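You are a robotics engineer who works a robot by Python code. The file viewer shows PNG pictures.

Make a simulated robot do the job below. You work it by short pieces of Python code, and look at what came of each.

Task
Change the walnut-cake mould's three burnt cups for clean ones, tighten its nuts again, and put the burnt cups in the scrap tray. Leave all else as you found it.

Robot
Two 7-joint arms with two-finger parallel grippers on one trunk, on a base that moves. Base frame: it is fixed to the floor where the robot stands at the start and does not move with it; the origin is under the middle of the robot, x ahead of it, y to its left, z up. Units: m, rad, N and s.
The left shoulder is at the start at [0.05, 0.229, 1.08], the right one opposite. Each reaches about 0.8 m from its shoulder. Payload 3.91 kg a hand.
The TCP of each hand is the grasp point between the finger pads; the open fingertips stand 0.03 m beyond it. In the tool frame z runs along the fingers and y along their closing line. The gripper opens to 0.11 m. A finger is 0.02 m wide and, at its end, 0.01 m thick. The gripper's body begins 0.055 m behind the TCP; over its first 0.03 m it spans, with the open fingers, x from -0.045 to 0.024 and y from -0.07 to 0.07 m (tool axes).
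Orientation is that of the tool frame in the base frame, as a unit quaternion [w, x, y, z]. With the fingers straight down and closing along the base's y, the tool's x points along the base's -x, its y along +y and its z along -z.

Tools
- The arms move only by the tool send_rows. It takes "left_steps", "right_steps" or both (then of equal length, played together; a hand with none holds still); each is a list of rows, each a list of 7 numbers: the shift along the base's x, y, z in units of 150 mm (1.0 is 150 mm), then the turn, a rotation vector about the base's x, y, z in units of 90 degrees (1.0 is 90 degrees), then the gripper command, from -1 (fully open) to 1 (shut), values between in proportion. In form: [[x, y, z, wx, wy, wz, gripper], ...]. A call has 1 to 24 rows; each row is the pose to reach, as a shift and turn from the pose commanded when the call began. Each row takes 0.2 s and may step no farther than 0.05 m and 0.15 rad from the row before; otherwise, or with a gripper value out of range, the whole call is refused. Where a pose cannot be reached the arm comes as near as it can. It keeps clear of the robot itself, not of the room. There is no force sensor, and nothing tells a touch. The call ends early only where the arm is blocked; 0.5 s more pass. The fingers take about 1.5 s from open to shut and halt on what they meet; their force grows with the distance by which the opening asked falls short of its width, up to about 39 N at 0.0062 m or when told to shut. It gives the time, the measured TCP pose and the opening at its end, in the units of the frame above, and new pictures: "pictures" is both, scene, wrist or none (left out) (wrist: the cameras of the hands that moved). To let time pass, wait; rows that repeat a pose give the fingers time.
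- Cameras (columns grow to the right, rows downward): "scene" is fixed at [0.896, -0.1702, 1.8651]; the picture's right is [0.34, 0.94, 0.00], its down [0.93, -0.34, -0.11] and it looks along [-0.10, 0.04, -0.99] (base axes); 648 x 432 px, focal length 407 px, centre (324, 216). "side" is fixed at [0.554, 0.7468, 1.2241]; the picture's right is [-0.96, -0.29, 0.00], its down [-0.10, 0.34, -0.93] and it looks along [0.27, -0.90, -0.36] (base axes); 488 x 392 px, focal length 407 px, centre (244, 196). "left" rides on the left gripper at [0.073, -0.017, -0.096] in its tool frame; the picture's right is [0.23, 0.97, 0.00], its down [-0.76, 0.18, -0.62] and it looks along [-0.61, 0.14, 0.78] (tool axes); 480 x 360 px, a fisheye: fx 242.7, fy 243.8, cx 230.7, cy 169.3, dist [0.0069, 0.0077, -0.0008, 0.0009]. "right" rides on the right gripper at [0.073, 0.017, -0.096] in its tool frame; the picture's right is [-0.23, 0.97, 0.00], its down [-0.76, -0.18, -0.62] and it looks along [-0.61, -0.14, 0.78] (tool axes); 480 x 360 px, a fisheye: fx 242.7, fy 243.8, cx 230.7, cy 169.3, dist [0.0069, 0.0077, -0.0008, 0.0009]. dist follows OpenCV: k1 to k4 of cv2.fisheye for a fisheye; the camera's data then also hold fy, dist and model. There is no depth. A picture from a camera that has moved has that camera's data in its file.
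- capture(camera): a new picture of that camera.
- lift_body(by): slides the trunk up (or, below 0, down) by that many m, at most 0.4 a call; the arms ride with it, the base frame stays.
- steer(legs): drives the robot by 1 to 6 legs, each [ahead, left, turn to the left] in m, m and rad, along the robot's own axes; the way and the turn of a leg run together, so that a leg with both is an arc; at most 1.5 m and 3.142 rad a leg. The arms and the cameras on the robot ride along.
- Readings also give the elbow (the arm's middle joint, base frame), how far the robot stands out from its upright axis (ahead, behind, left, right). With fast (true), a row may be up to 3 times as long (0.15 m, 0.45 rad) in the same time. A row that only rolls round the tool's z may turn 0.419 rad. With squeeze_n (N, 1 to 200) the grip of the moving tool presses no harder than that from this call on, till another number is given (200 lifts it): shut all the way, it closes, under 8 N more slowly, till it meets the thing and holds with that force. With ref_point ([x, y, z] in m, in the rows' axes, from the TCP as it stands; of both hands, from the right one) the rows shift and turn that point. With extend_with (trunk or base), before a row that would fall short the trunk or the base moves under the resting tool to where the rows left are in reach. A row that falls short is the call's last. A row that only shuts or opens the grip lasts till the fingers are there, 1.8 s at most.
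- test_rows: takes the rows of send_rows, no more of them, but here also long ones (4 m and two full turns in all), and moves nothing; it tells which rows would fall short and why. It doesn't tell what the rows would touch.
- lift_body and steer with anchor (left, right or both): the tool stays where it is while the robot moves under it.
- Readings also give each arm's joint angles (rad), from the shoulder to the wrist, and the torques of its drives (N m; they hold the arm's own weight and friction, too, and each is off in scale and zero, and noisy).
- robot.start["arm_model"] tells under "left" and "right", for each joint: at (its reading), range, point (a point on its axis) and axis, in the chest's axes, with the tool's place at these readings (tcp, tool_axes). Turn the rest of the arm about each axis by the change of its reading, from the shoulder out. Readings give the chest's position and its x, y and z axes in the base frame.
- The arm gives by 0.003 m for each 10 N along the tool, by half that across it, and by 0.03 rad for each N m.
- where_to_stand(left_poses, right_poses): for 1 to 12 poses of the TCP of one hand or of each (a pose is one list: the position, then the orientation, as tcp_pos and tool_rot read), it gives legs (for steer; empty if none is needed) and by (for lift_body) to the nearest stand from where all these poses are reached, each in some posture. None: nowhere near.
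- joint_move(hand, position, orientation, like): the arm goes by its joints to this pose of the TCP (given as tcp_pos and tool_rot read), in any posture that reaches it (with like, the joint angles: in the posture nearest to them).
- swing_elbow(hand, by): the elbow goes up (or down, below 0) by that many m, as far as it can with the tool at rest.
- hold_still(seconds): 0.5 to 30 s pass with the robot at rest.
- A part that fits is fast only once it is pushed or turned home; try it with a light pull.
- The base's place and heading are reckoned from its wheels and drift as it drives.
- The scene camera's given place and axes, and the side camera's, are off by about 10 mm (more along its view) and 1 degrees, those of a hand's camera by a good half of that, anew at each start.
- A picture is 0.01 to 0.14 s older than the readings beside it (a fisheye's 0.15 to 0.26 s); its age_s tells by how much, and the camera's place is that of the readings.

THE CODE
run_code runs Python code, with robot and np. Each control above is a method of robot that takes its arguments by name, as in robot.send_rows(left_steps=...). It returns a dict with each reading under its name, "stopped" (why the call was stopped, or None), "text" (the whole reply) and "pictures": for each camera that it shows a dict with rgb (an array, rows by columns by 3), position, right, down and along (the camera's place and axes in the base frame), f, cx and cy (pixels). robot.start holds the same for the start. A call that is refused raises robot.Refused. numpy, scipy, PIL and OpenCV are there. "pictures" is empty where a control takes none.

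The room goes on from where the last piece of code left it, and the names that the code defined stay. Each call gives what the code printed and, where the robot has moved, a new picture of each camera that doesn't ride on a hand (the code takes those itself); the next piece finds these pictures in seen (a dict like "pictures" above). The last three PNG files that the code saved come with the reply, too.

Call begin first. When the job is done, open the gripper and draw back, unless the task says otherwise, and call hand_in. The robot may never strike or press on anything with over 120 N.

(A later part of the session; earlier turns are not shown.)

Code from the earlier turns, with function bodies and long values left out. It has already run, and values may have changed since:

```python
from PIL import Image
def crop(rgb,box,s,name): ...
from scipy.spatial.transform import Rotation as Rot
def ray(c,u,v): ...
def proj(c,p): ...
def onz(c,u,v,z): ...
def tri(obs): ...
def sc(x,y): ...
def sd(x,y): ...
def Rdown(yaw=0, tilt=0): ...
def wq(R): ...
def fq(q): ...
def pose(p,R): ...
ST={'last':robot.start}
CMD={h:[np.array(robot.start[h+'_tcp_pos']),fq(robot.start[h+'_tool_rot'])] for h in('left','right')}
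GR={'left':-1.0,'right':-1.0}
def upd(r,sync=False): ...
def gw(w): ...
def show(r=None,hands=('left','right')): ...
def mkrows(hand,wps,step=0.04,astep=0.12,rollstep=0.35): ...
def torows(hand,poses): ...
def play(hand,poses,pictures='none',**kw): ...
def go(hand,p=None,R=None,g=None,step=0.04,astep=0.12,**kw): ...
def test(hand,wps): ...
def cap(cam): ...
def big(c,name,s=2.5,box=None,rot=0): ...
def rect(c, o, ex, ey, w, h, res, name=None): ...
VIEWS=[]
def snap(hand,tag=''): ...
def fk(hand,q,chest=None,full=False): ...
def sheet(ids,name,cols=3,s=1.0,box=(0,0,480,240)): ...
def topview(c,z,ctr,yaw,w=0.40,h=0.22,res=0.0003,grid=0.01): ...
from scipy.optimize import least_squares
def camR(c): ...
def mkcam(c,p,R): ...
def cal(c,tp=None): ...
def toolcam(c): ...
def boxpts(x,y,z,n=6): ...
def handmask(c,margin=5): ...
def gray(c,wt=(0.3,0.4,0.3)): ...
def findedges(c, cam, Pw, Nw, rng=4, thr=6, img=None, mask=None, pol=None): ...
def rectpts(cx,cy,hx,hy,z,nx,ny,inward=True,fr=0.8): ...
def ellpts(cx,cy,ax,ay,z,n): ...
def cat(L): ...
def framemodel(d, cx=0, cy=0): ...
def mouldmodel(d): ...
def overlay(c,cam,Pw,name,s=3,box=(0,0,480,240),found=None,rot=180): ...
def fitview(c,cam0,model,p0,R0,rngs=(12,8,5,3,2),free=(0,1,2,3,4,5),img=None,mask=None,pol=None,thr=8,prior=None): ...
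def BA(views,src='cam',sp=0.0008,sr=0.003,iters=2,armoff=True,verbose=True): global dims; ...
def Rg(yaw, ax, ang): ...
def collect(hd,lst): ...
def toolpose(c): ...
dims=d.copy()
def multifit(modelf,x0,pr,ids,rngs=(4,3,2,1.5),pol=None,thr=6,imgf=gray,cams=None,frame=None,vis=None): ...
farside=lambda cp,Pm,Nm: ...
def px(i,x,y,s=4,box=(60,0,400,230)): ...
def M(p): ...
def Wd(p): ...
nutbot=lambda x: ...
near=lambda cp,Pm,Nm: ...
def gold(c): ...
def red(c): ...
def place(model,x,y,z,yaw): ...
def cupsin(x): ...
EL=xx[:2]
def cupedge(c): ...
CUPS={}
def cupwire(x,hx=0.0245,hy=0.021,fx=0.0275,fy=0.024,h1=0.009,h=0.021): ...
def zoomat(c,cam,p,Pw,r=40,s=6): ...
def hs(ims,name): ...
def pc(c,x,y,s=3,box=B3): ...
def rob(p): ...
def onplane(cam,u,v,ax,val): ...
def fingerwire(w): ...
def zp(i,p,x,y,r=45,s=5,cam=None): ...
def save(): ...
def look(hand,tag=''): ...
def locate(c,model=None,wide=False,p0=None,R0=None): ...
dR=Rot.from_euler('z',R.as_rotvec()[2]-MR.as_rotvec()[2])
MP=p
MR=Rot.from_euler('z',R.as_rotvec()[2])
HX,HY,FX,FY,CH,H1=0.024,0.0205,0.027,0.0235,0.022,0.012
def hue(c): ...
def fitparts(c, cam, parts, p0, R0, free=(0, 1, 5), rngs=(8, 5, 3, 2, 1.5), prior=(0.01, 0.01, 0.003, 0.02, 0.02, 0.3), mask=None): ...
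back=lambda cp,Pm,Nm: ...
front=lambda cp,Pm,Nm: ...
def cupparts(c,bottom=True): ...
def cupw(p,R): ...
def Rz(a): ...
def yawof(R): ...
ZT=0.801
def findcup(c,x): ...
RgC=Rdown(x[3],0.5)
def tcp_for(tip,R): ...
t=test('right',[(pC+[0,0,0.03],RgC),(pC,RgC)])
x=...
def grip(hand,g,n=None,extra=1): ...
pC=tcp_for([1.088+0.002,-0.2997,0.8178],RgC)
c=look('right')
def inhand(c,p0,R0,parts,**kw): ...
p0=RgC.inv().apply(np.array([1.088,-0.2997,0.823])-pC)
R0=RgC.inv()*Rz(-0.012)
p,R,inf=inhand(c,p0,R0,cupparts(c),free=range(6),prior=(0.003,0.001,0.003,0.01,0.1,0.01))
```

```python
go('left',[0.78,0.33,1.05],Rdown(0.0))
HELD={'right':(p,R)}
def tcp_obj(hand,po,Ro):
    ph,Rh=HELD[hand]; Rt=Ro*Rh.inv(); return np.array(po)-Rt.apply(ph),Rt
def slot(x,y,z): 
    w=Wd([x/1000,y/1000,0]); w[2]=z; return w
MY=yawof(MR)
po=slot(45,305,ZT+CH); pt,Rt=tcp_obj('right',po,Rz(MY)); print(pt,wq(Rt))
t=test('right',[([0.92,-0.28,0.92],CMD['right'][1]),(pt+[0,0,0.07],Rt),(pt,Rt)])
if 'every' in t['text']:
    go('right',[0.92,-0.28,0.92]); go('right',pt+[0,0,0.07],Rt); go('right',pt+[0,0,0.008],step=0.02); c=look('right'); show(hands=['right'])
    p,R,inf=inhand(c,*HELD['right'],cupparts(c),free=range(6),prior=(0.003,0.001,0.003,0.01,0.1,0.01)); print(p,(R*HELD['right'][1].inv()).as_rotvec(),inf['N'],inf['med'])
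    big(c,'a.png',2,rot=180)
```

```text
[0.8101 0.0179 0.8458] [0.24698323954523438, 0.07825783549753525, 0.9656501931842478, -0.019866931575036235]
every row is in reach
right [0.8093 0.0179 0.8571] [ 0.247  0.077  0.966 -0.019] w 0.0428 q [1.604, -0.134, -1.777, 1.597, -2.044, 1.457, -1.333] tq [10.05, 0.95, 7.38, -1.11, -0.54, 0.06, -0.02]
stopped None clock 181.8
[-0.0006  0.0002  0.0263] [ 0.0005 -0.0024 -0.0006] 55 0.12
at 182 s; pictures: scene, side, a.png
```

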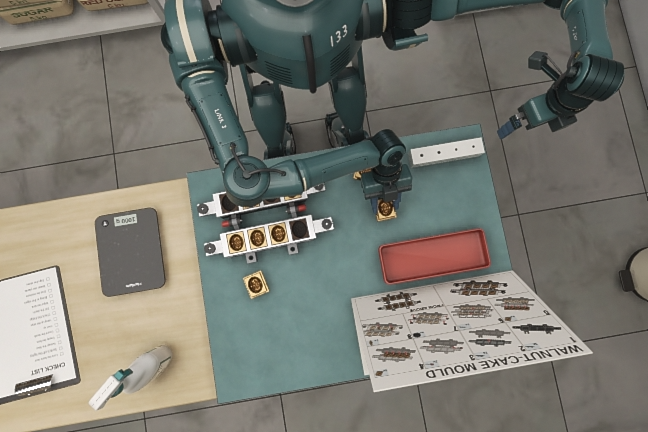

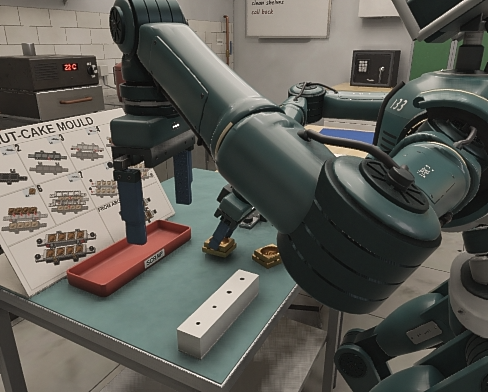

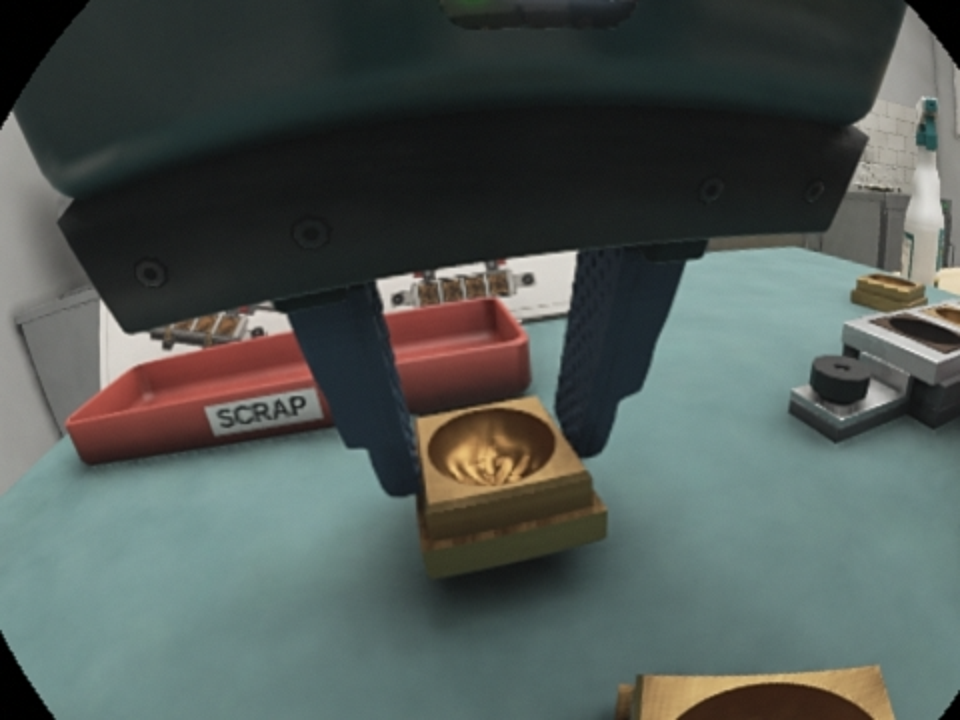

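```python
print(ST['last']['left_elbow'],ST['last']['right_elbow'],ST['last']['left_joint angles'])
for dz in(0.002,-0.001,-0.003):
    r=go('right',pt+[0,0,dz],step=0.004); print(dz,np.array(r['right_tcp_pos'])-pt,r['right_joint torques'])
grip('right',gw(0.065))
go('right',pt+[0,0,0.05],step=0.02); c=look('right')
CUPS['C'],inf=findcup(c,[po[0],po[1],0,MY]); print(CUPS['C'],po,MY,inf['N'],inf['med'])
x=CUPS['B']
go('right',[0.82,-0.1,0.93],Rdown(-0.16,0.2)); go('right',[x[0],x[1],0.92],Rdown(x[3])); go('right',[x[0],x[1],0.87]); c=look('right'); show(hands=['right'])
CUPS['B'],inf=findcup(c,x); print(CUPS['B'],x,inf['N'],inf['med'])
x=CUPS['B']; zoomat(c,cal(c),x[:3],cupw(x[:3],Rz(x[3])),90,4).save('a.png')
```

```text
[0.5479, 0.4732, 1.1063] [0.6965, -0.2595, 1.0864] [2.129, 1.473, -1.628, 1.909, -1.335, 2.018, -2.492]
0.002 [-0.0009  0.0003  0.0033] [9.92, -0.19, 7.29, -0.79, -0.6, 0.05, 0.03]
-0.001 [-0.0003  0.0006  0.0013] [9.53, -0.07, 7.08, -1.33, -0.58, 0.01, -0.02]
-0.003 [-0.0003  0.0008  0.0005] [8.74, -0.31, 6.24, -1.29, -0.41, -0.11, 0.02]
[ 0.8244  0.0159  0.823  -0.1681] [0.8231 0.0159 0.823 ] -0.16068614958719848 70 0.3
right [ 0.8849 -0.3575  0.8735] [ 0.    -0.018  1.    -0.001] w 0.0648 q [1.552, 0.66, -1.592, 1.325, -1.58, 1.538, -2.674] tq [11.75, 0.85, 6.88, -0.58, -0.05, -0.03, -0.02]
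stopped None clock 190.7
[ 0.8848 -0.359   0.823   0.0309] [ 0.8842 -0.3595  0.8229  0.0329] 70 0.2
at 191 s; pictures: scene, side, a.png
```

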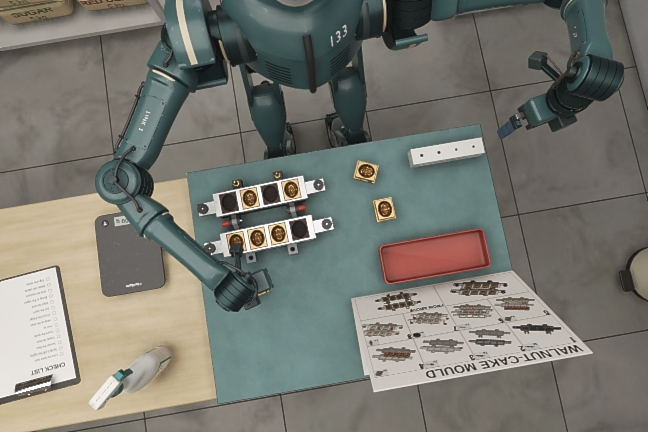

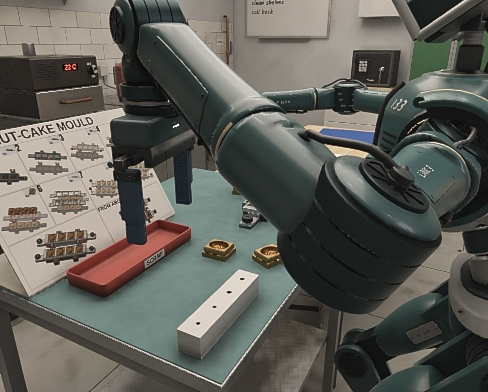

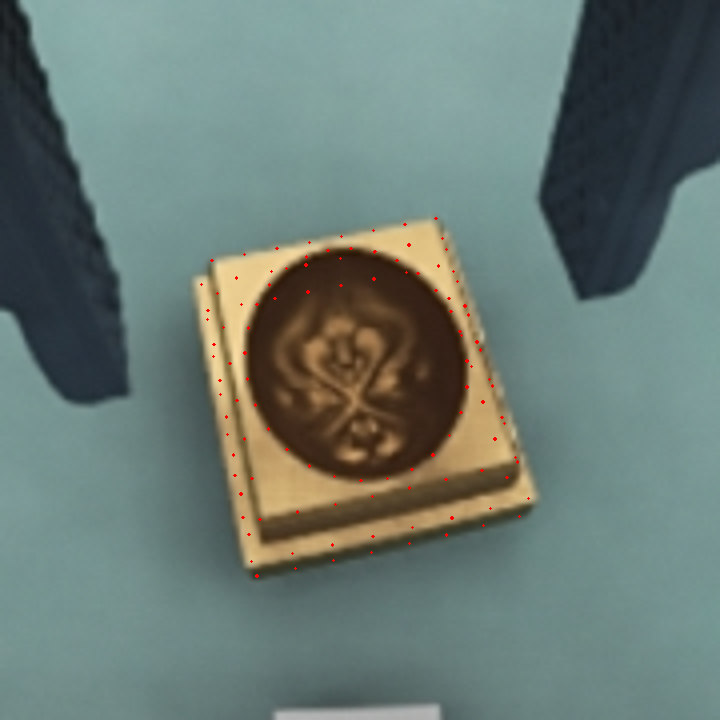

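```python
ids=[c['id']]
for yw in(-np.pi/2,-np.pi,-1.5*np.pi,-np.pi/2):
    go('right',[x[0],x[1],0.875],Rdown(x[3]+yw)); c=look('right'); ids.append(c['id'])
    xx,inf=findcup(c,x); tp=toolpose(c)
    print(xx,inf['med'],'tool-cmd',(tp[0]-CMD['right'][0])*1000,(tp[1]*CMD['right'][1].inv()).as_rotvec()*1000)
# per view centre from the oval only, then the outline
cams={}
for i in ids:
    c=VIEWS[i]; cm=cal(c); p,R,inf=fitparts(c,cm,cupparts(c)[:1],x[:3],Rz(x[3]),free=(0,1)); cams[i]=mkcam(c,cm['position']-(p-x[:3]),camR(cm))
fr=(x[:3],Rz(x[3]))
print('ell',multifit(lambda y:ellpts(0,0,y[0],y[1],0,40),EL,[0.002]*2,ids,pol=1,imgf=red,cams=cams,frame=fr)[0])
print('topback',multifit(lambda y:place(rectpts(0,0,y[0],y[1],0,10,10,False),0,0,0,y[2]),[HX,HY,0],[0.002,0.002,0.02],ids,pol=1,imgf=hue,cams=cams,frame=fr,vis=lambda cp,Pm,Nm: ((Pm-cp)[:,:2]*Nm[:,:2]).sum(1)>0.06)[0])
print('topfront',multifit(lambda y:place(rectpts(0,0,y[0],y[1],0,10,10,True),0,0,0,y[2]),[HX,HY,0],[0.002,0.002,0.02],ids,pol=1,imgf=red,cams=cams,frame=fr,vis=lambda cp,Pm,Nm: ((Pm-cp)[:,:2]*Nm[:,:2]).sum(1)>0.03)[0])
print('flange front',multifit(lambda y:place(rectpts(0,0,y[0],y[1],-H1,10,10,True),0,0,0,y[2]),[FX,FY,0],[0.002,0.002,0.02],ids,pol=1,imgf=red,cams=cams,frame=fr,vis=lambda cp,Pm,Nm: ((Pm-cp)[:,:2]*Nm[:,:2]).sum(1)>0.03)[0])
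print('bottom',multifit(lambda y:place(rectpts(0,0,y[0],y[1],-CH,10,10,False),0,0,0,y[2]),[FX,FY,0],[0.002,0.002,0.02],ids,pol=1,imgf=hue,cams=cams,frame=fr,vis=front)[0])
hs([zoomat(VIEWS[i],cams[i],x[:3],x[None,:3],60,4) for i in ids[1:4]],'a.png')
```

```text
[ 0.8845 -0.3602  0.823   0.031 ] 0.25 tool-cmd [-0.5019  0.3507  2.1757] [-5.6     2.0052  3.438 ]
[ 0.8856 -0.3598  0.823   0.0388] 0.16 tool-cmd [1.0121 0.7171 1.0475] [-1.2582  7.5906  1.4565]
[ 0.8851 -0.3594  0.823   0.0331] 0.24 tool-cmd [0.404  0.4816 2.1694] [ 6.1518 -0.1274  0.8315]
[ 0.8842 -0.3601  0.823   0.0332] 0.13 tool-cmd [-0.2245  0.0458  2.2449] [-7.5766 -3.8771 -1.2558]
ell [0.0218 0.0182]
topback [0.024  0.0206 0.0016]
topfront [0.0237 0.0202 0.0016]
flange front [0.0278 0.0243 0.0015]
bottom [0.0251 0.0215 0.001 ]
at 208 s; pictures: scene, side, a.png
```

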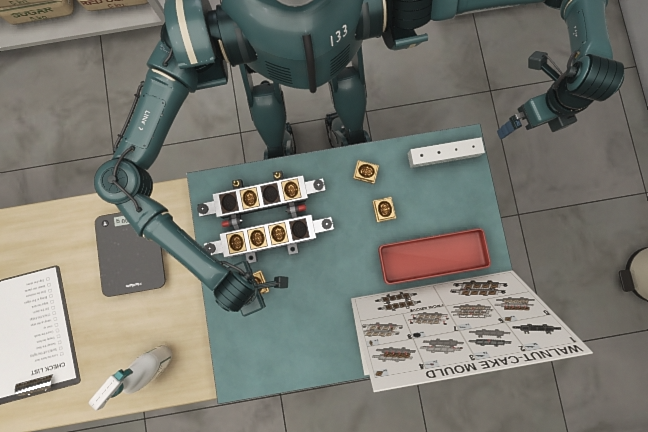

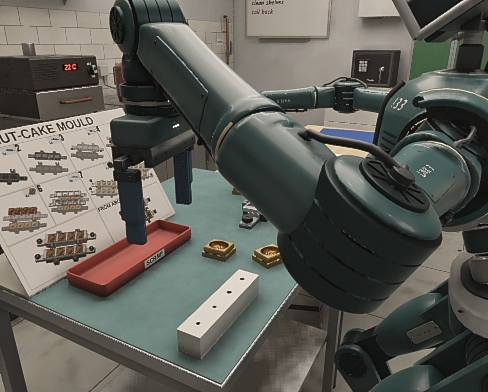

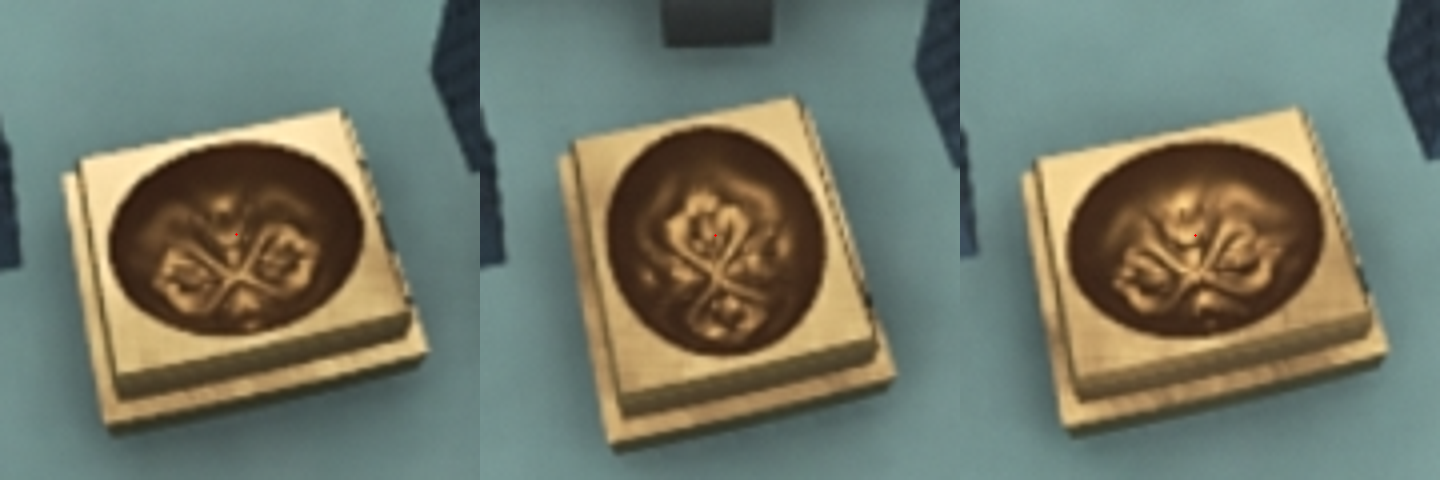

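```python
CMD['right'][0]=CMD['right'][0]+[0,0.0004,0.0018]
FX,FY=0.0278,0.0243; HX,HY=0.0239,0.0204; EL=np.array([0.0218,0.0182])
def cupparts(c,bottom=True):
    L=[(ellpts(0,0,EL[0],EL[1],0,48),red(c),1,None,6),(rectpts(0,0,HX,HY,0,10,10,False),hue(c),1,lambda cp,Pm,Nm: ((Pm-cp)[:,:2]*Nm[:,:2]).sum(1)>0.06,6),
       (rectpts(0,0,0.0237,0.0202,0,10,10,True),red(c),1,lambda cp,Pm,Nm: ((Pm-cp)[:,:2]*Nm[:,:2]).sum(1)>0.03,6)]
    return L
CUPS['B']=np.array([0.8848,-0.3598,0.823,0.034]); x=CUPS['B']
def toolfrom(c,p_est,R_est,p_true,R_true):
    tp,tR=toolpose(c); dR=R_true*R_est.inv(); return dR.apply(tp-p_est)+p_true,dR*tR
base=np.array([x[0],x[1],0.875])
for d_ in[(0,0,0),(.5,0,0),(1,0,0),(1.5,0,0),(2,0,0),(1.5,0,0),(1,0,0),(.5,0,0),(0,0,0),(0,.5,0),(0,1,0),(0,1.5,0),(0,1,0),(0,.5,0),(0,0,0),(0,0,-2),(0,0,-5),(0,0,-10)]:
    go('right',base+np.array(d_)/1000); c=look('right')
    p,R,inf=fitparts(c,cal(c),cupparts(c),x[:3],Rz(x[3]),free=(0,1,2,5),rngs=(4,2,1.5),prior=(0.01,0.01,0.0004,0.02,0.02,0.3))
    tp,tR=toolfrom(c,p,R,x[:3],Rz(x[3]))
    print(d_,'vis',np.round((tp-base)*1000,2),'read',np.round((toolpose(c)[0]-base)*1000,2),np.round((toolpose(c)[1]*CMD['right'][1].inv()).as_rotvec()*1000,1),ST['last']['chest position'])
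```

```text
(0, 0, 0) vis [0.05 0.19 0.67] read [-0.39  1.27  0.62] [-8.  -4.4 -1.3] [0.3744, -0.0382, 1.0796]
(0.5, 0, 0) vis [0.39 0.87 0.59] read [0.34 2.21 0.11] [-7.1 -4.1 -2.1] [0.3744, -0.0382, 1.0796]
(1, 0, 0) vis [0.37 0.99 0.64] read [0.34 2.21 0.11] [-7.  -4.1 -2. ] [0.3744, -0.0382, 1.0796]
(1.5, 0, 0) vis [ 1.33  0.61 -0.56] read [ 0.26  0.92 -0.63] [-8.9 -4.1 -1.7] [0.3743, -0.0382, 1.0796]
(2, 0, 0) vis [ 2.25  0.44 -0.32] read [ 2.3   0.69 -0.34] [-7.1 -4.6 -1.6] [0.3743, -0.0382, 1.0796]
(1.5, 0, 0) vis [ 1.25  0.63 -0.63] read [ 0.65  1.16 -0.68] [-8.1 -4.8 -0.1] [0.3744, -0.0382, 1.0796]
(1, 0, 0) vis [ 1.26  0.69 -0.62] read [ 0.65  1.25 -0.68] [-8.1 -4.8 -0. ] [0.3744, -0.0382, 1.0796]
(0.5, 0, 0) vis [ 1.28  0.71 -0.63] read [ 0.65  1.25 -0.68] [-8.1 -4.8 -0. ] [0.3744, -0.0382, 1.0796]
(0, 0, 0) vis [0.04 0.46 0.02] read [-0.22  0.14  0.1 ] [-7.8 -4.7 -1.3] [0.3744, -0.0382, 1.0796]
(0, 0.5, 0) vis [ 0.4   1.16 -0.24] read [-0.65  1.42 -0.23] [-8.1 -4.2 -1.1] [0.3744, -0.0382, 1.0796]
(0, 1, 0) vis [ 0.38  1.21 -0.2 ] read [-0.65  1.42 -0.18] [-8.1 -4.2 -1.1] [0.3743, -0.0382, 1.0796]
(0, 1.5, 0) vis [ 0.38  1.19 -0.2 ] read [-0.65  1.37 -0.18] [-8.1 -4.2 -1.1] [0.3744, -0.0382, 1.0796]
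(0, 1, 0) vis [ 0.04  1.84 -0.48] read [ 0.14  1.86 -0.52] [-8.3 -4.3 -1.4] [0.3743, -0.0382, 1.0796]
(0, 0.5, 0) vis [ 0.03  1.86 -0.44] read [ 0.14  1.91 -0.47] [-8.3 -4.3 -1.3] [0.3744, -0.0382, 1.0796]
(0, 0, 0) vis [ 0.03  1.86 -0.45] read [ 0.14  1.91 -0.47] [-8.3 -4.3 -1.3] [0.3744, -0.0382, 1.0796]
(0, 0, -2) vis [-0.34  0.99 -2.38] read [-0.93  0.83 -2.39] [-8.7 -4.2 -1.6] [0.3743, -0.0382, 1.0796]
(0, 0, -5) vis [ 0.63  0.52 -5.49] read [ 0.87  0.6  -5.91] [-8.3 -3.8 -1.2] [0.3743, -0.0382, 1.0796]
(0, 0, -10) vis [  0.59   0.62 -10.55] read [  0.64   0.63 -11.13] [-7.3 -4.6 -0.9] [0.3743, -0.0382, 1.0796]
at 225 s; pictures: scene, side
```

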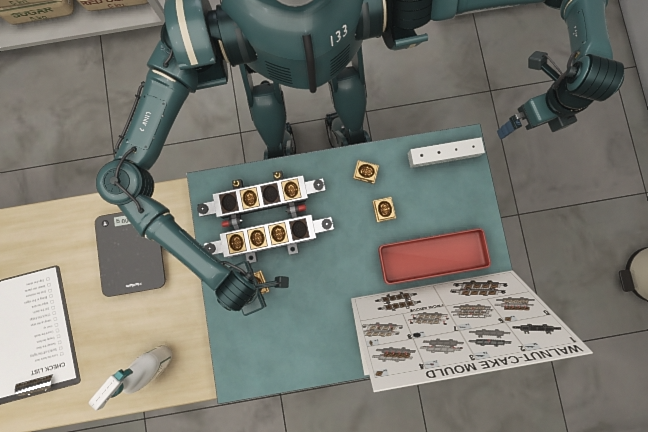

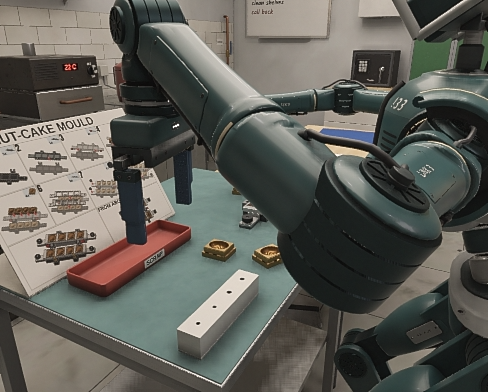

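```python
pB=np.array([x[0],x[1],0.8445]); RB=Rdown(x[3]-np.pi/2)
go('right',pB,RB,step=0.01); print(toolpose(look('right'))[0]-pB)
print('w',grip('right',1,25))
go('right',pB+[0,0,0.01],step=0.005); go('right',pB+[0,0,0.075],step=0.03); c=look('right')
p0=RB.inv().apply(x[:3]-pB); R0=RB.inv()*Rz(x[3])
p,R,inf=inhand(c,p0,R0,cupparts(c),free=range(6),prior=(0.002,0.001,0.001,0.01,0.02,0.01)); print(p0,p,(R*R0.inv()).as_rotvec(),inf['N'],inf['med'])
zoomat(c,toolcam(c),p,cupw(p,R),100,4).save('a.png')
HELD['right']=(p,R0)
po=slot(45,235,ZT+CH); pt,Rt=tcp_obj('right',po,Rz(MY))
if 0.045<ST['last']['right_width']<0.053:
    go('right',pt+[0,0,0.075],Rt); go('right',pt+[0,0,0.006],step=0.02); go('right',pt+[0,0,-0.001],step=0.004); show(hands=['right'])
    grip('right',gw(0.066)); go('right',pt+[0,0,0.04],step=0.02); c=look('right')
    CUPS['B'],inf=findcup(c,[po[0],po[1],0,MY]); print(CUPS['B'],po,MY,inf['N'],inf['med'])
    go('right',pt+[0,0,0.08]); big(c,'b.png',2,rot=180)
```

```text
[-0.0001 -0.0002 -0.0005]
w 0.0498
[0.     0.     0.0215] [-0.0003  0.0001  0.0215] [ 0.0006  0.0028 -0.0002] 59 0.09
right [ 0.8111 -0.0529  0.8442] [ 0.004  0.761  0.649 -0.002] w 0.0498 q [1.52, 0.079, -1.656, 1.463, -1.616, 1.484, -0.183] tq [10.3, -0.21, 6.41, -1.21, -0.31, -0.18, 0.02]
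stopped None clock 233.5
[ 0.8109 -0.0536  0.823  -0.1642] [ 0.8119 -0.0532  0.823 ] -0.16068614958719848 68 0.1
at 236 s; pictures: scene, side, a.png, b.png
```

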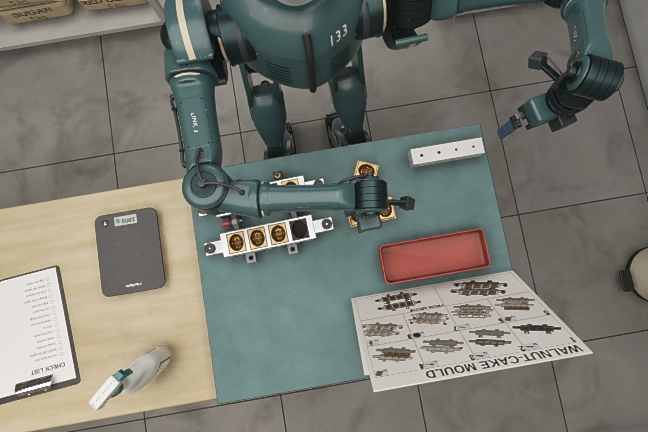

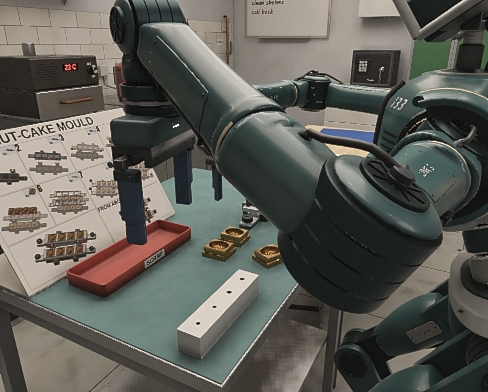

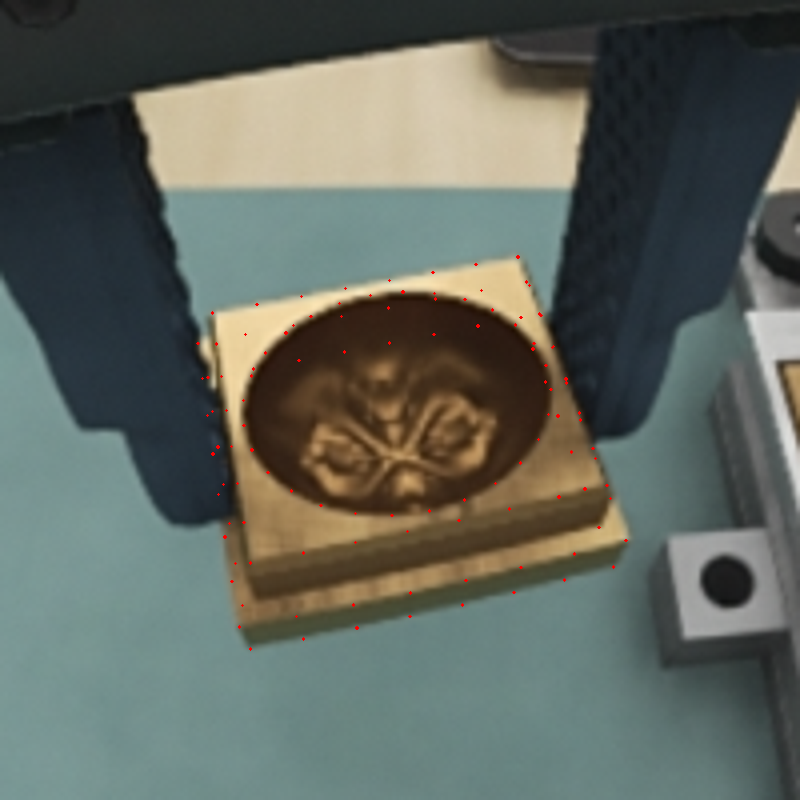

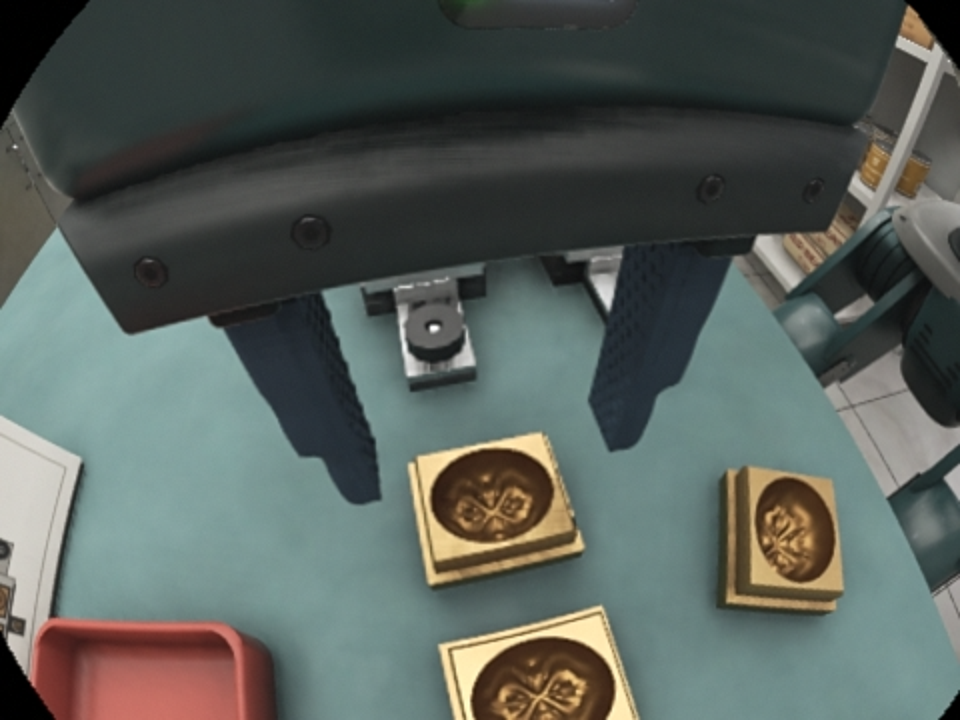

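```python
NP={'NR':np.array([-0.052,-0.152]),'NL':np.array([-0.052,0.152]),'FR':np.array([0.052,-0.152]),'FL':np.array([0.052,0.152])}
NUTZ=-0.0069
def cmdyaw(hand): return yawof(CMD[hand][1]*Rdown(0).inv())
def j7(hand): return ST['last'][hand+'_joint angles'][6]
SG={'right':-1,'left':1}   # d j7 / d yaw
def turnposes(hand,ang,dp=(0,0,0),g=None,astep=0.14):
    p0,R0=CMD[hand]; n=max(1,int(np.ceil(max(abs(ang)/astep,np.linalg.norm(dp)/0.04)))); g=GR[hand] if g is None else g
    return [(p0+np.array(dp)*i/n,Rz(ang*i/n)*R0,g) for i in range(1,n+1)]
def turn(hand,ang,dp=(0,0,0),astep=0.14,**kw): return play(hand,turnposes(hand,ang,dp,None,astep),**kw)
def wind(hand,target):
    return turn(hand,(target-j7(hand))*SG[hand],astep=0.35)
def relocate(c,model=None,update=True,free=(0,1,2,5)):
    global MP,MR
    model=model or MODEL()
    p,R,inf=fitview(c,cal(c),model,MP,MR,rngs=(6,4,2,1.5),free=free,prior=[0.004,0.004,0.0005,0.001,0.001,0.01])
    return p,R,inf
MODEL=lambda: mouldmodel(dims)
def nutw(nm,p=None,R=None,z=NUTZ): return (MR if R is None else R).apply([NP[nm][0],NP[nm][1],z])+(MP if p is None else p)
n=nutw('FR')
go('right',[0.78,-0.25,0.92],Rdown(-1.7),gw(0.038)); go('right',[n[0],n[1],0.90]); wind('right',2.7)
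go('right',[n[0],n[1],0.872],step=0.015); c=look('right'); show(hands=['right']); print(cmdyaw('right'))
p,R,inf=relocate(c); print(p,yawof(R),inf['N'],inf['med'],nutw('FR',p,R),n)
overlay(c,cal(c),np.vstack([R.apply(mouldmodel(dims)[0])+p,ellpts(*nutw('FR',p,R)[:2],0.0135,0.0135,nutw('FR',p,R)[2],24)[0]]),'a.png')
zoomat(c,cal(c),n,n[None],50,8).save('b.png')
```

```text
right [ 0.7568 -0.4361  0.8709] [ 0.002 -0.458  0.889  0.   ] w 0.0385 q [1.471, 1.145, -1.545, 1.817, -1.627, 1.515, 2.7] tq [8.48, 1.92, 7.1, -0.13, -0.06, -0.03, -0.02]
stopped None clock 243.6
0.9541853071795863
[ 0.7297 -0.2784  0.8332] -0.16153413887731577 123 0.13844201612689744 [ 0.7566 -0.4368  0.8263] [ 0.7569 -0.4363  0.826 ]
at 244 s; pictures: scene, side, a.png, b.png
```

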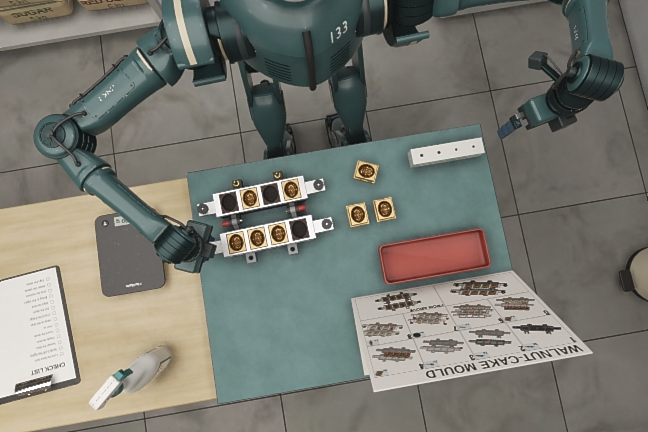

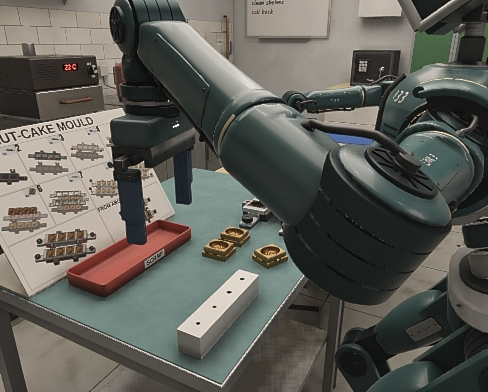

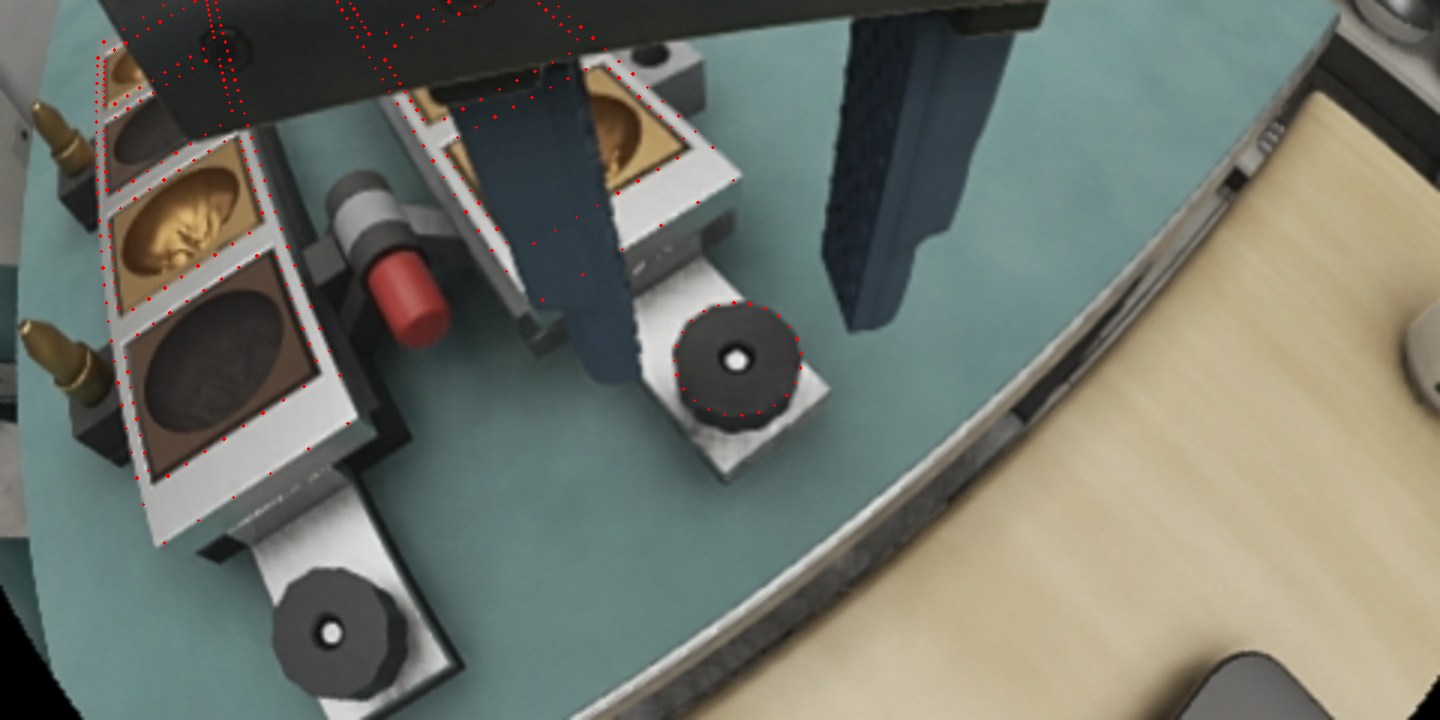

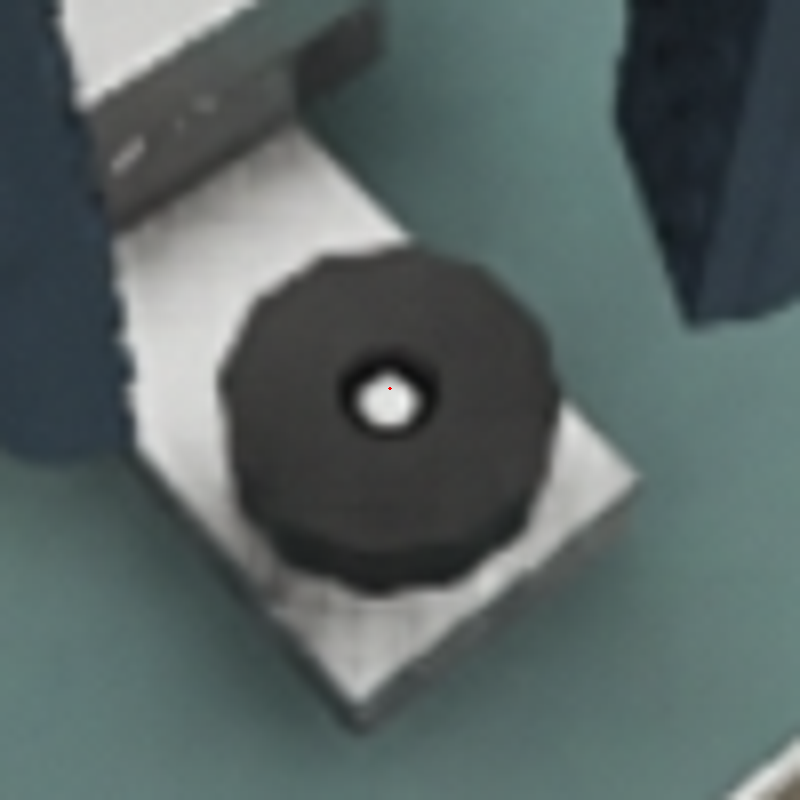

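```python
NR_=0.0135
def nutparts(c):
    g=gray(c)
    return [(ellpts(0,0,NR_,NR_,0,48),g,1,lambda cp,Pm,Nm: ((Pm-cp)[:,:2]*Nm[:,:2]).sum(1)>0.005,6),
            (ellpts(0,0,NR_,NR_,-0.010,48),g,1,lambda cp,Pm,Nm: ((Pm-cp)[:,:2]*Nm[:,:2]).sum(1)<-0.025,6)]
def nutphase(c,cam,p):
    g=gray(c); m=handmask(c,2); A=[];Rr=[]
    for z,vis in((0,lambda d:d>0.0),(-0.01,lambda d:d<-0.025)):
        Pm,Tm,Nm=ellpts(0,0,NR_,NR_,z,120); idx,uv,n=findedges(c,cam,(Pm+p,Tm),Nm,2,6,g,m,1)
        for i,u in zip(idx,uv):
            if vis(((Pm[i]+p-cam['position'])[:2]*Nm[i,:2]).sum()):
                q=onz(cam,u[0],u[1],p[2]+z)-p; A.append(np.arctan2(q[1],q[0])); Rr.append(np.hypot(q[0],q[1]))
    A=np.array(A);Rr=np.array(Rr)
    X=np.stack([np.ones_like(A),np.cos(A),np.sin(A),np.cos(2*A),np.sin(2*A),np.cos(12*A),np.sin(12*A)],1)
    co=least_squares(lambda k:(X@k-Rr)*1000,np.array([NR_,0,0,0,0,0,0]),loss='cauchy',f_scale=0.2).x
    return np.arctan2(co[6],co[5])/12,np.hypot(co[5],co[6])   # angle of a crest
def nutmeas(c,nm,z0=NUTZ):
    p,R,inf=relocate(c); n0=nutw(nm,p,R,z0)
    q,_,i2=fitparts(c,cal(c),nutparts(c),n0,Rz(0),free=(0,1,2),rngs=(6,3,2,1.5),prior=(0.00005,0.00005,0.01,1,1,1))
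    ph,am=nutphase(c,cal(c),q)
    return dict(p=p,R=R,N=inf['N'],med=inf['med'],n=q,h=q[2]-p[2],nN=i2['N'],nmed=i2['med'],ph=ph,am=am)
def pm(m): print('mould',m['p'],round(yawof(m['R']),4),m['N'],round(m['med'],2),'| nut',m['n'],'h %.2f'%(m['h']*1000),m['nN'],m['nmed'],'crest %.1f deg amp %.2f'%(np.degrees(m['ph']),m['am']*1000))
m=nutmeas(c,'FR'); pm(m)
def flatfix(hand,ph):
    # yaw change that puts the pads on flats (between crests)
    a=cmdyaw(hand)+np.pi/2-(ph+np.pi/12); a=(a+np.pi/12)%(np.pi/6)-np.pi/12; return -a
def servo_xy(hand,c,target):
    tp,_=toolpose(c); return np.append((np.array(target)-tp)[:2],0)
dy=flatfix('right',m['ph']); dxy=servo_xy('right',c,m['n']); print(dy,dxy)
go('right',CMD['right'][0]+dxy*0.7,Rz(dy)*CMD['right'][1])
pg=CMD['right'][0].copy(); pg[2]=0.8455
go('right',pg,step=0.008); c=look('right'); m=nutmeas(c,'FR'); pm(m); print('off',m['n']-toolpose(c)[0])
print('w',grip('right',1,200)); show(hands=['right'])
for k in range(3):
    r=turn('right',0.04,astep=0.02); c=look('right'); m=nutmeas(c,'FR'); pm(m); print(r['right_joint angles'][6],r['right_joint torques'],r['right_width'])
big(c,'a.png',3,(0,0,480,240),180)
```

```text
mould [ 0.7297 -0.2784  0.8332] -0.1615 123 0.14 | nut [ 0.7566 -0.4368  0.8267] h -6.58 42 0.21 crest 5.7 deg amp 0.22
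-0.06958878253264283 [-0.0009 -0.0008  0.    ]
mould [ 0.7296 -0.2783  0.8325] -0.1616 91 0.16 | nut [ 0.7565 -0.4366  0.8259] h -6.63 39 0.19 crest 6.2 deg amp 0.20
off [ 0.0002 -0.0006 -0.0192]
w 0.0258
right [ 0.7571 -0.4366  0.8449] [ 0.002 -0.429  0.903 -0.001] w 0.0258 q [1.419, 1.141, -1.56, 1.81, -1.665, 1.457, 2.766] tq [7.88, 1.76, 6.81, 0.38, 0.2, 0.04, -0.04]
stopped None clock 246.8
mould [ 0.7299 -0.2779  0.8329] -0.1621 81 0.17 | nut [ 0.7567 -0.4363  0.8262] h -6.61 25 0.17 crest 5.4 deg amp 0.22
2.737 [7.31, 2.08, 6.85, 1.25, 0.3, 0.14, 0.01] 0.0257
mould [ 0.7299 -0.2784  0.8325] -0.1604 76 0.15 | nut [ 0.757  -0.4367  0.8259] h -6.52 25 0.17 crest 4.8 deg amp 0.19
2.691 [7.31, 2.28, 6.69, 0.87, 0.27, 0.14, 0.08] 0.0253
mould [ 0.7304 -0.2789  0.8323] -0.1613 71 0.18 | nut [ 0.7573 -0.4373  0.8257] h -6.59 24 0.23 crest 5.8 deg amp 0.19
2.656 [7.36, 2.21, 6.84, 1.47, 0.26, 0.19, -0.2] 0.0254
at 250 s; pictures: scene, side, a.png
```

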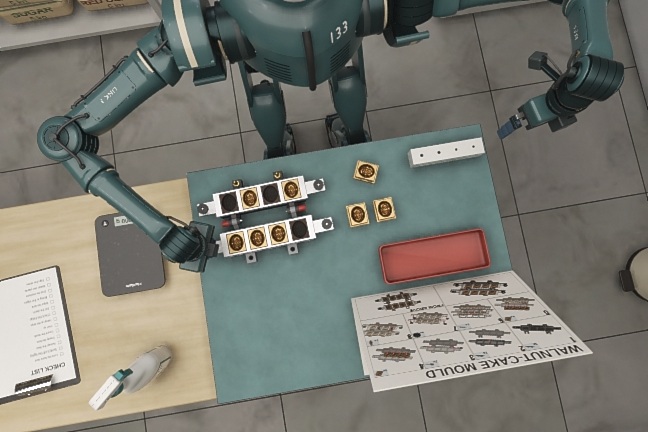

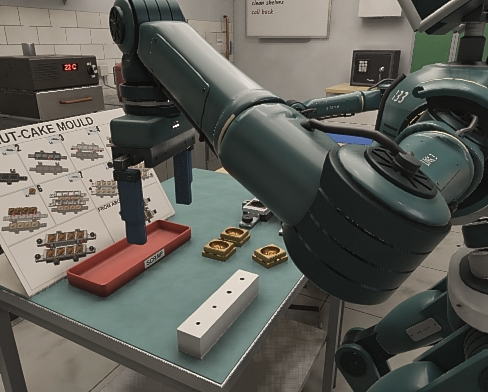

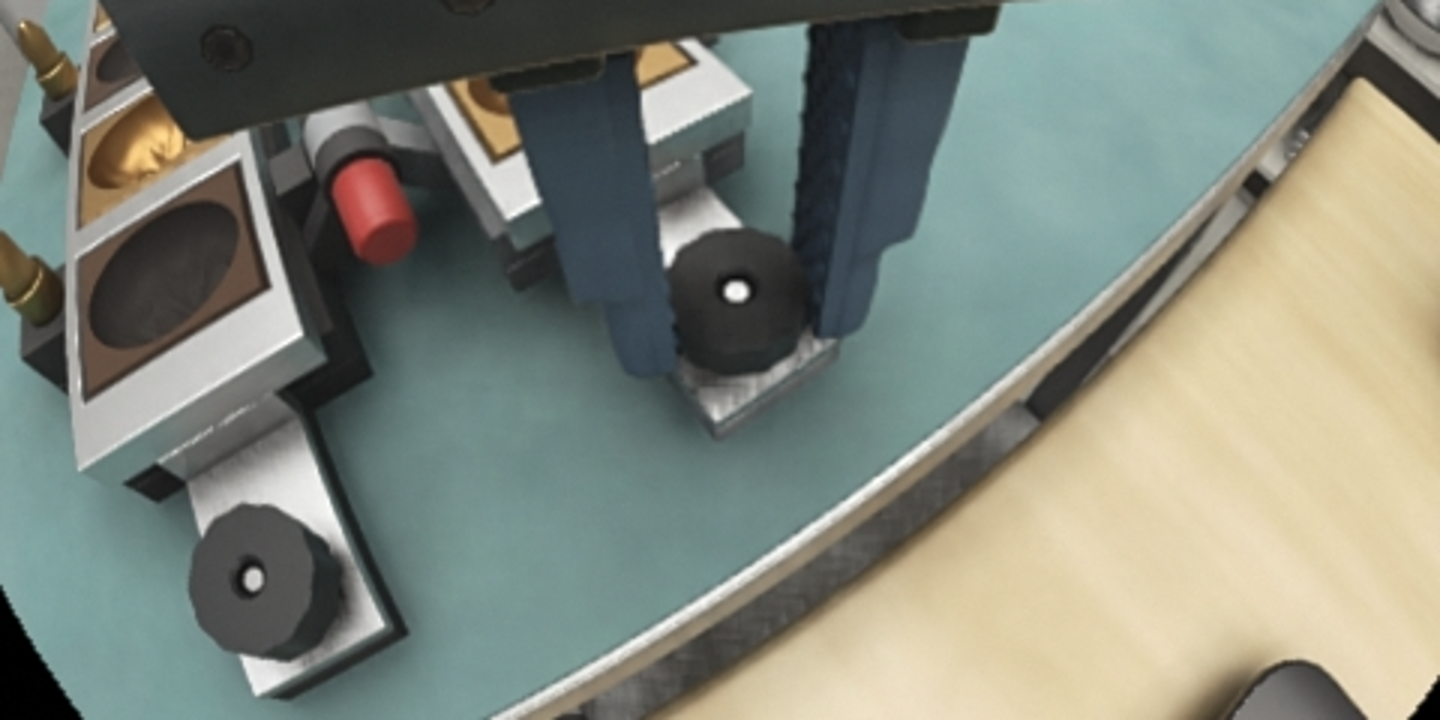

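```python
for k in range(8):
    r=turn('right',0.05,astep=0.025); c=look('right'); m=nutmeas(c,'FR'); pm(m); print(r['right_joint angles'][6],r['right_joint torques'],r['right_width'])
    if abs(yawof(m['R'])-MY)>0.02: break
big(c,'a.png',3,(0,0,480,240),180)
```

```text
mould [ 0.7298 -0.2783  0.8325] -0.161 66 0.16 | nut [ 0.7567 -0.4367  0.826 ] h -6.59 24 0.21 crest 9.1 deg amp 0.19
2.602 [7.67, 1.45, 7.13, -0.09, 0.05, -0.01, -0.18] 0.0253
mould [ 0.7294 -0.2781  0.8327] -0.1607 56 0.2 | nut [ 0.7564 -0.4365  0.8262] h -6.46 23 0.26 crest 11.4 deg amp 0.18
2.552 [6.85, 2.0, 6.09, 1.18, 0.2, 0.17, -0.2] 0.0253
mould [ 0.73   -0.2788  0.8328] -0.1606 50 0.13 | nut [ 0.757  -0.4371  0.8263] h -6.50 22 0.26 crest 14.7 deg amp 0.22
2.506 [6.95, 1.73, 6.31, 0.37, -0.06, -0.05, -0.19] 0.0253
mould [ 0.7304 -0.2777  0.8325] -0.1606 45 0.17 | nut [ 0.7574 -0.436   0.8259] h -6.60 23 0.21 crest -12.7 deg amp 0.23
2.45 [7.77, 1.6, 6.96, 0.16, -0.07, 0.04, -0.19] 0.0253
mould [ 0.7298 -0.2789  0.8317] -0.16 41 0.14 | nut [ 0.7569 -0.4373  0.8251] h -6.62 24 0.31 crest -9.9 deg amp 0.23
2.402 [7.82, 1.84, 7.29, 0.03, -0.04, -0.04, -0.16] 0.0253
mould [ 0.7302 -0.2783  0.8327] -0.1601 40 0.14 | nut [ 0.7573 -0.4366  0.8261] h -6.63 25 0.43 crest -7.5 deg amp 0.23
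2.353 [7.76, 1.8, 7.31, 0.04, -0.09, -0.07, -0.17] 0.0253
mould [ 0.7305 -0.2779  0.8328] -0.1608 34 0.14 | nut [ 0.7575 -0.4363  0.8263] h -6.55 25 0.2 crest -4.4 deg amp 0.22
2.304 [7.44, 1.78, 6.39, 0.28, -0.1, -0.15, -0.18] 0.0253
mould [ 0.7293 -0.2788  0.8329] -0.1585 32 0.16 | nut [ 0.7567 -0.4371  0.8264] h -6.49 24 0.26 crest -1.2 deg amp 0.20
2.255 [7.75, 1.42, 7.15, 0.06, -0.12, -0.01, -0.17] 0.0253
at 259 s; pictures: scene, side, a.png
```

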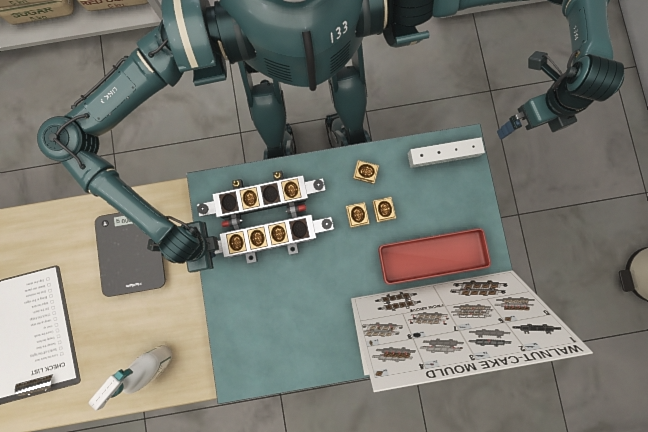

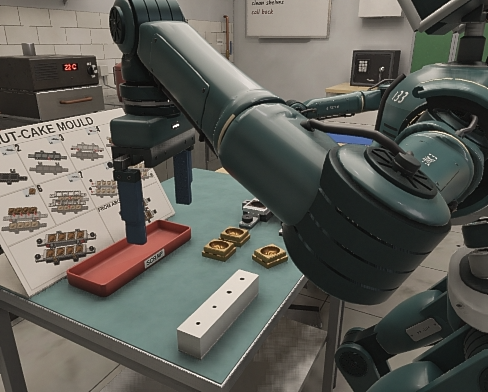

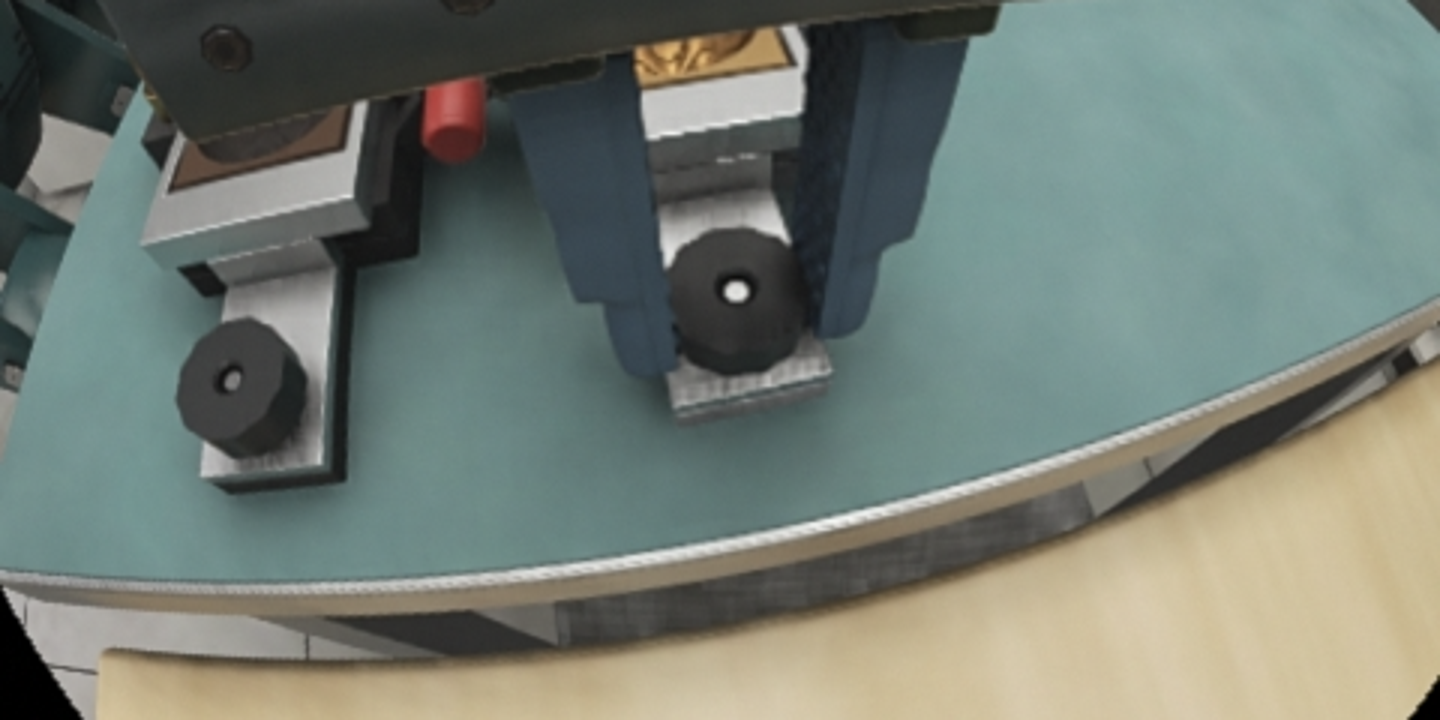

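```python
ims=[]
for k in range(4):
    r=turn('right',1.24,(0,0,0.0004)); c=look('right'); m=nutmeas(c,'FR'); pm(m); print(r['right_joint angles'][6],r['right_joint torques'],r['right_width'],toolpose(c)[0],CMD['right'][0])
    ims.append(zoomat(c,cal(c),m['n'],m['n'][None],45,4))
    if abs(yawof(m['R'])-MY)>0.03 or r['stopped']: break
hs(ims,'a.png')
```

```text
mould [ 0.73   -0.2782  0.8328] -0.1629 79 0.19 | nut [ 0.7566 -0.4367  0.8263] h -6.52 24 0.21 crest 8.9 deg amp 0.20
1.004 [7.76, 2.92, 7.0, -1.02, -0.33, 0.3, -0.11] 0.0253 [ 0.7568 -0.4363  0.8454] [ 0.7563 -0.4369  0.8459]
mould [ 0.73   -0.2783  0.8329] -0.1638 156 0.18 | nut [ 0.7565 -0.4367  0.8262] h -6.65 24 0.23 crest -8.1 deg amp 0.20
-0.23 [7.74, 3.34, 6.97, -0.91, -0.48, 0.28, -0.12] 0.0253 [ 0.7567 -0.4363  0.8461] [ 0.7563 -0.4369  0.8463]
mould [ 0.7288 -0.278   0.8329] -0.1596 50 0.2 | nut [ 0.756  -0.4363  0.8262] h -6.68 24 0.36 crest 2.5 deg amp 0.17
-1.468 [7.69, 3.14, 6.86, -0.81, -0.29, 0.26, -0.11] 0.0253 [ 0.7555 -0.436   0.8463] [ 0.7563 -0.4369  0.8467]
mould [ 0.7291 -0.2778  0.8322] -0.1618 126 0.18 | nut [ 0.756  -0.4361  0.8259] h -6.24 24 0.28 crest 12.3 deg amp 0.20
-2.71 [8.2, 2.03, 7.13, 0.3, -0.11, -0.04, 0.01] 0.0253 [ 0.7556 -0.4362  0.8459] [ 0.7563 -0.4369  0.8471]
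at 270 s; pictures: scene, side, a.png
```

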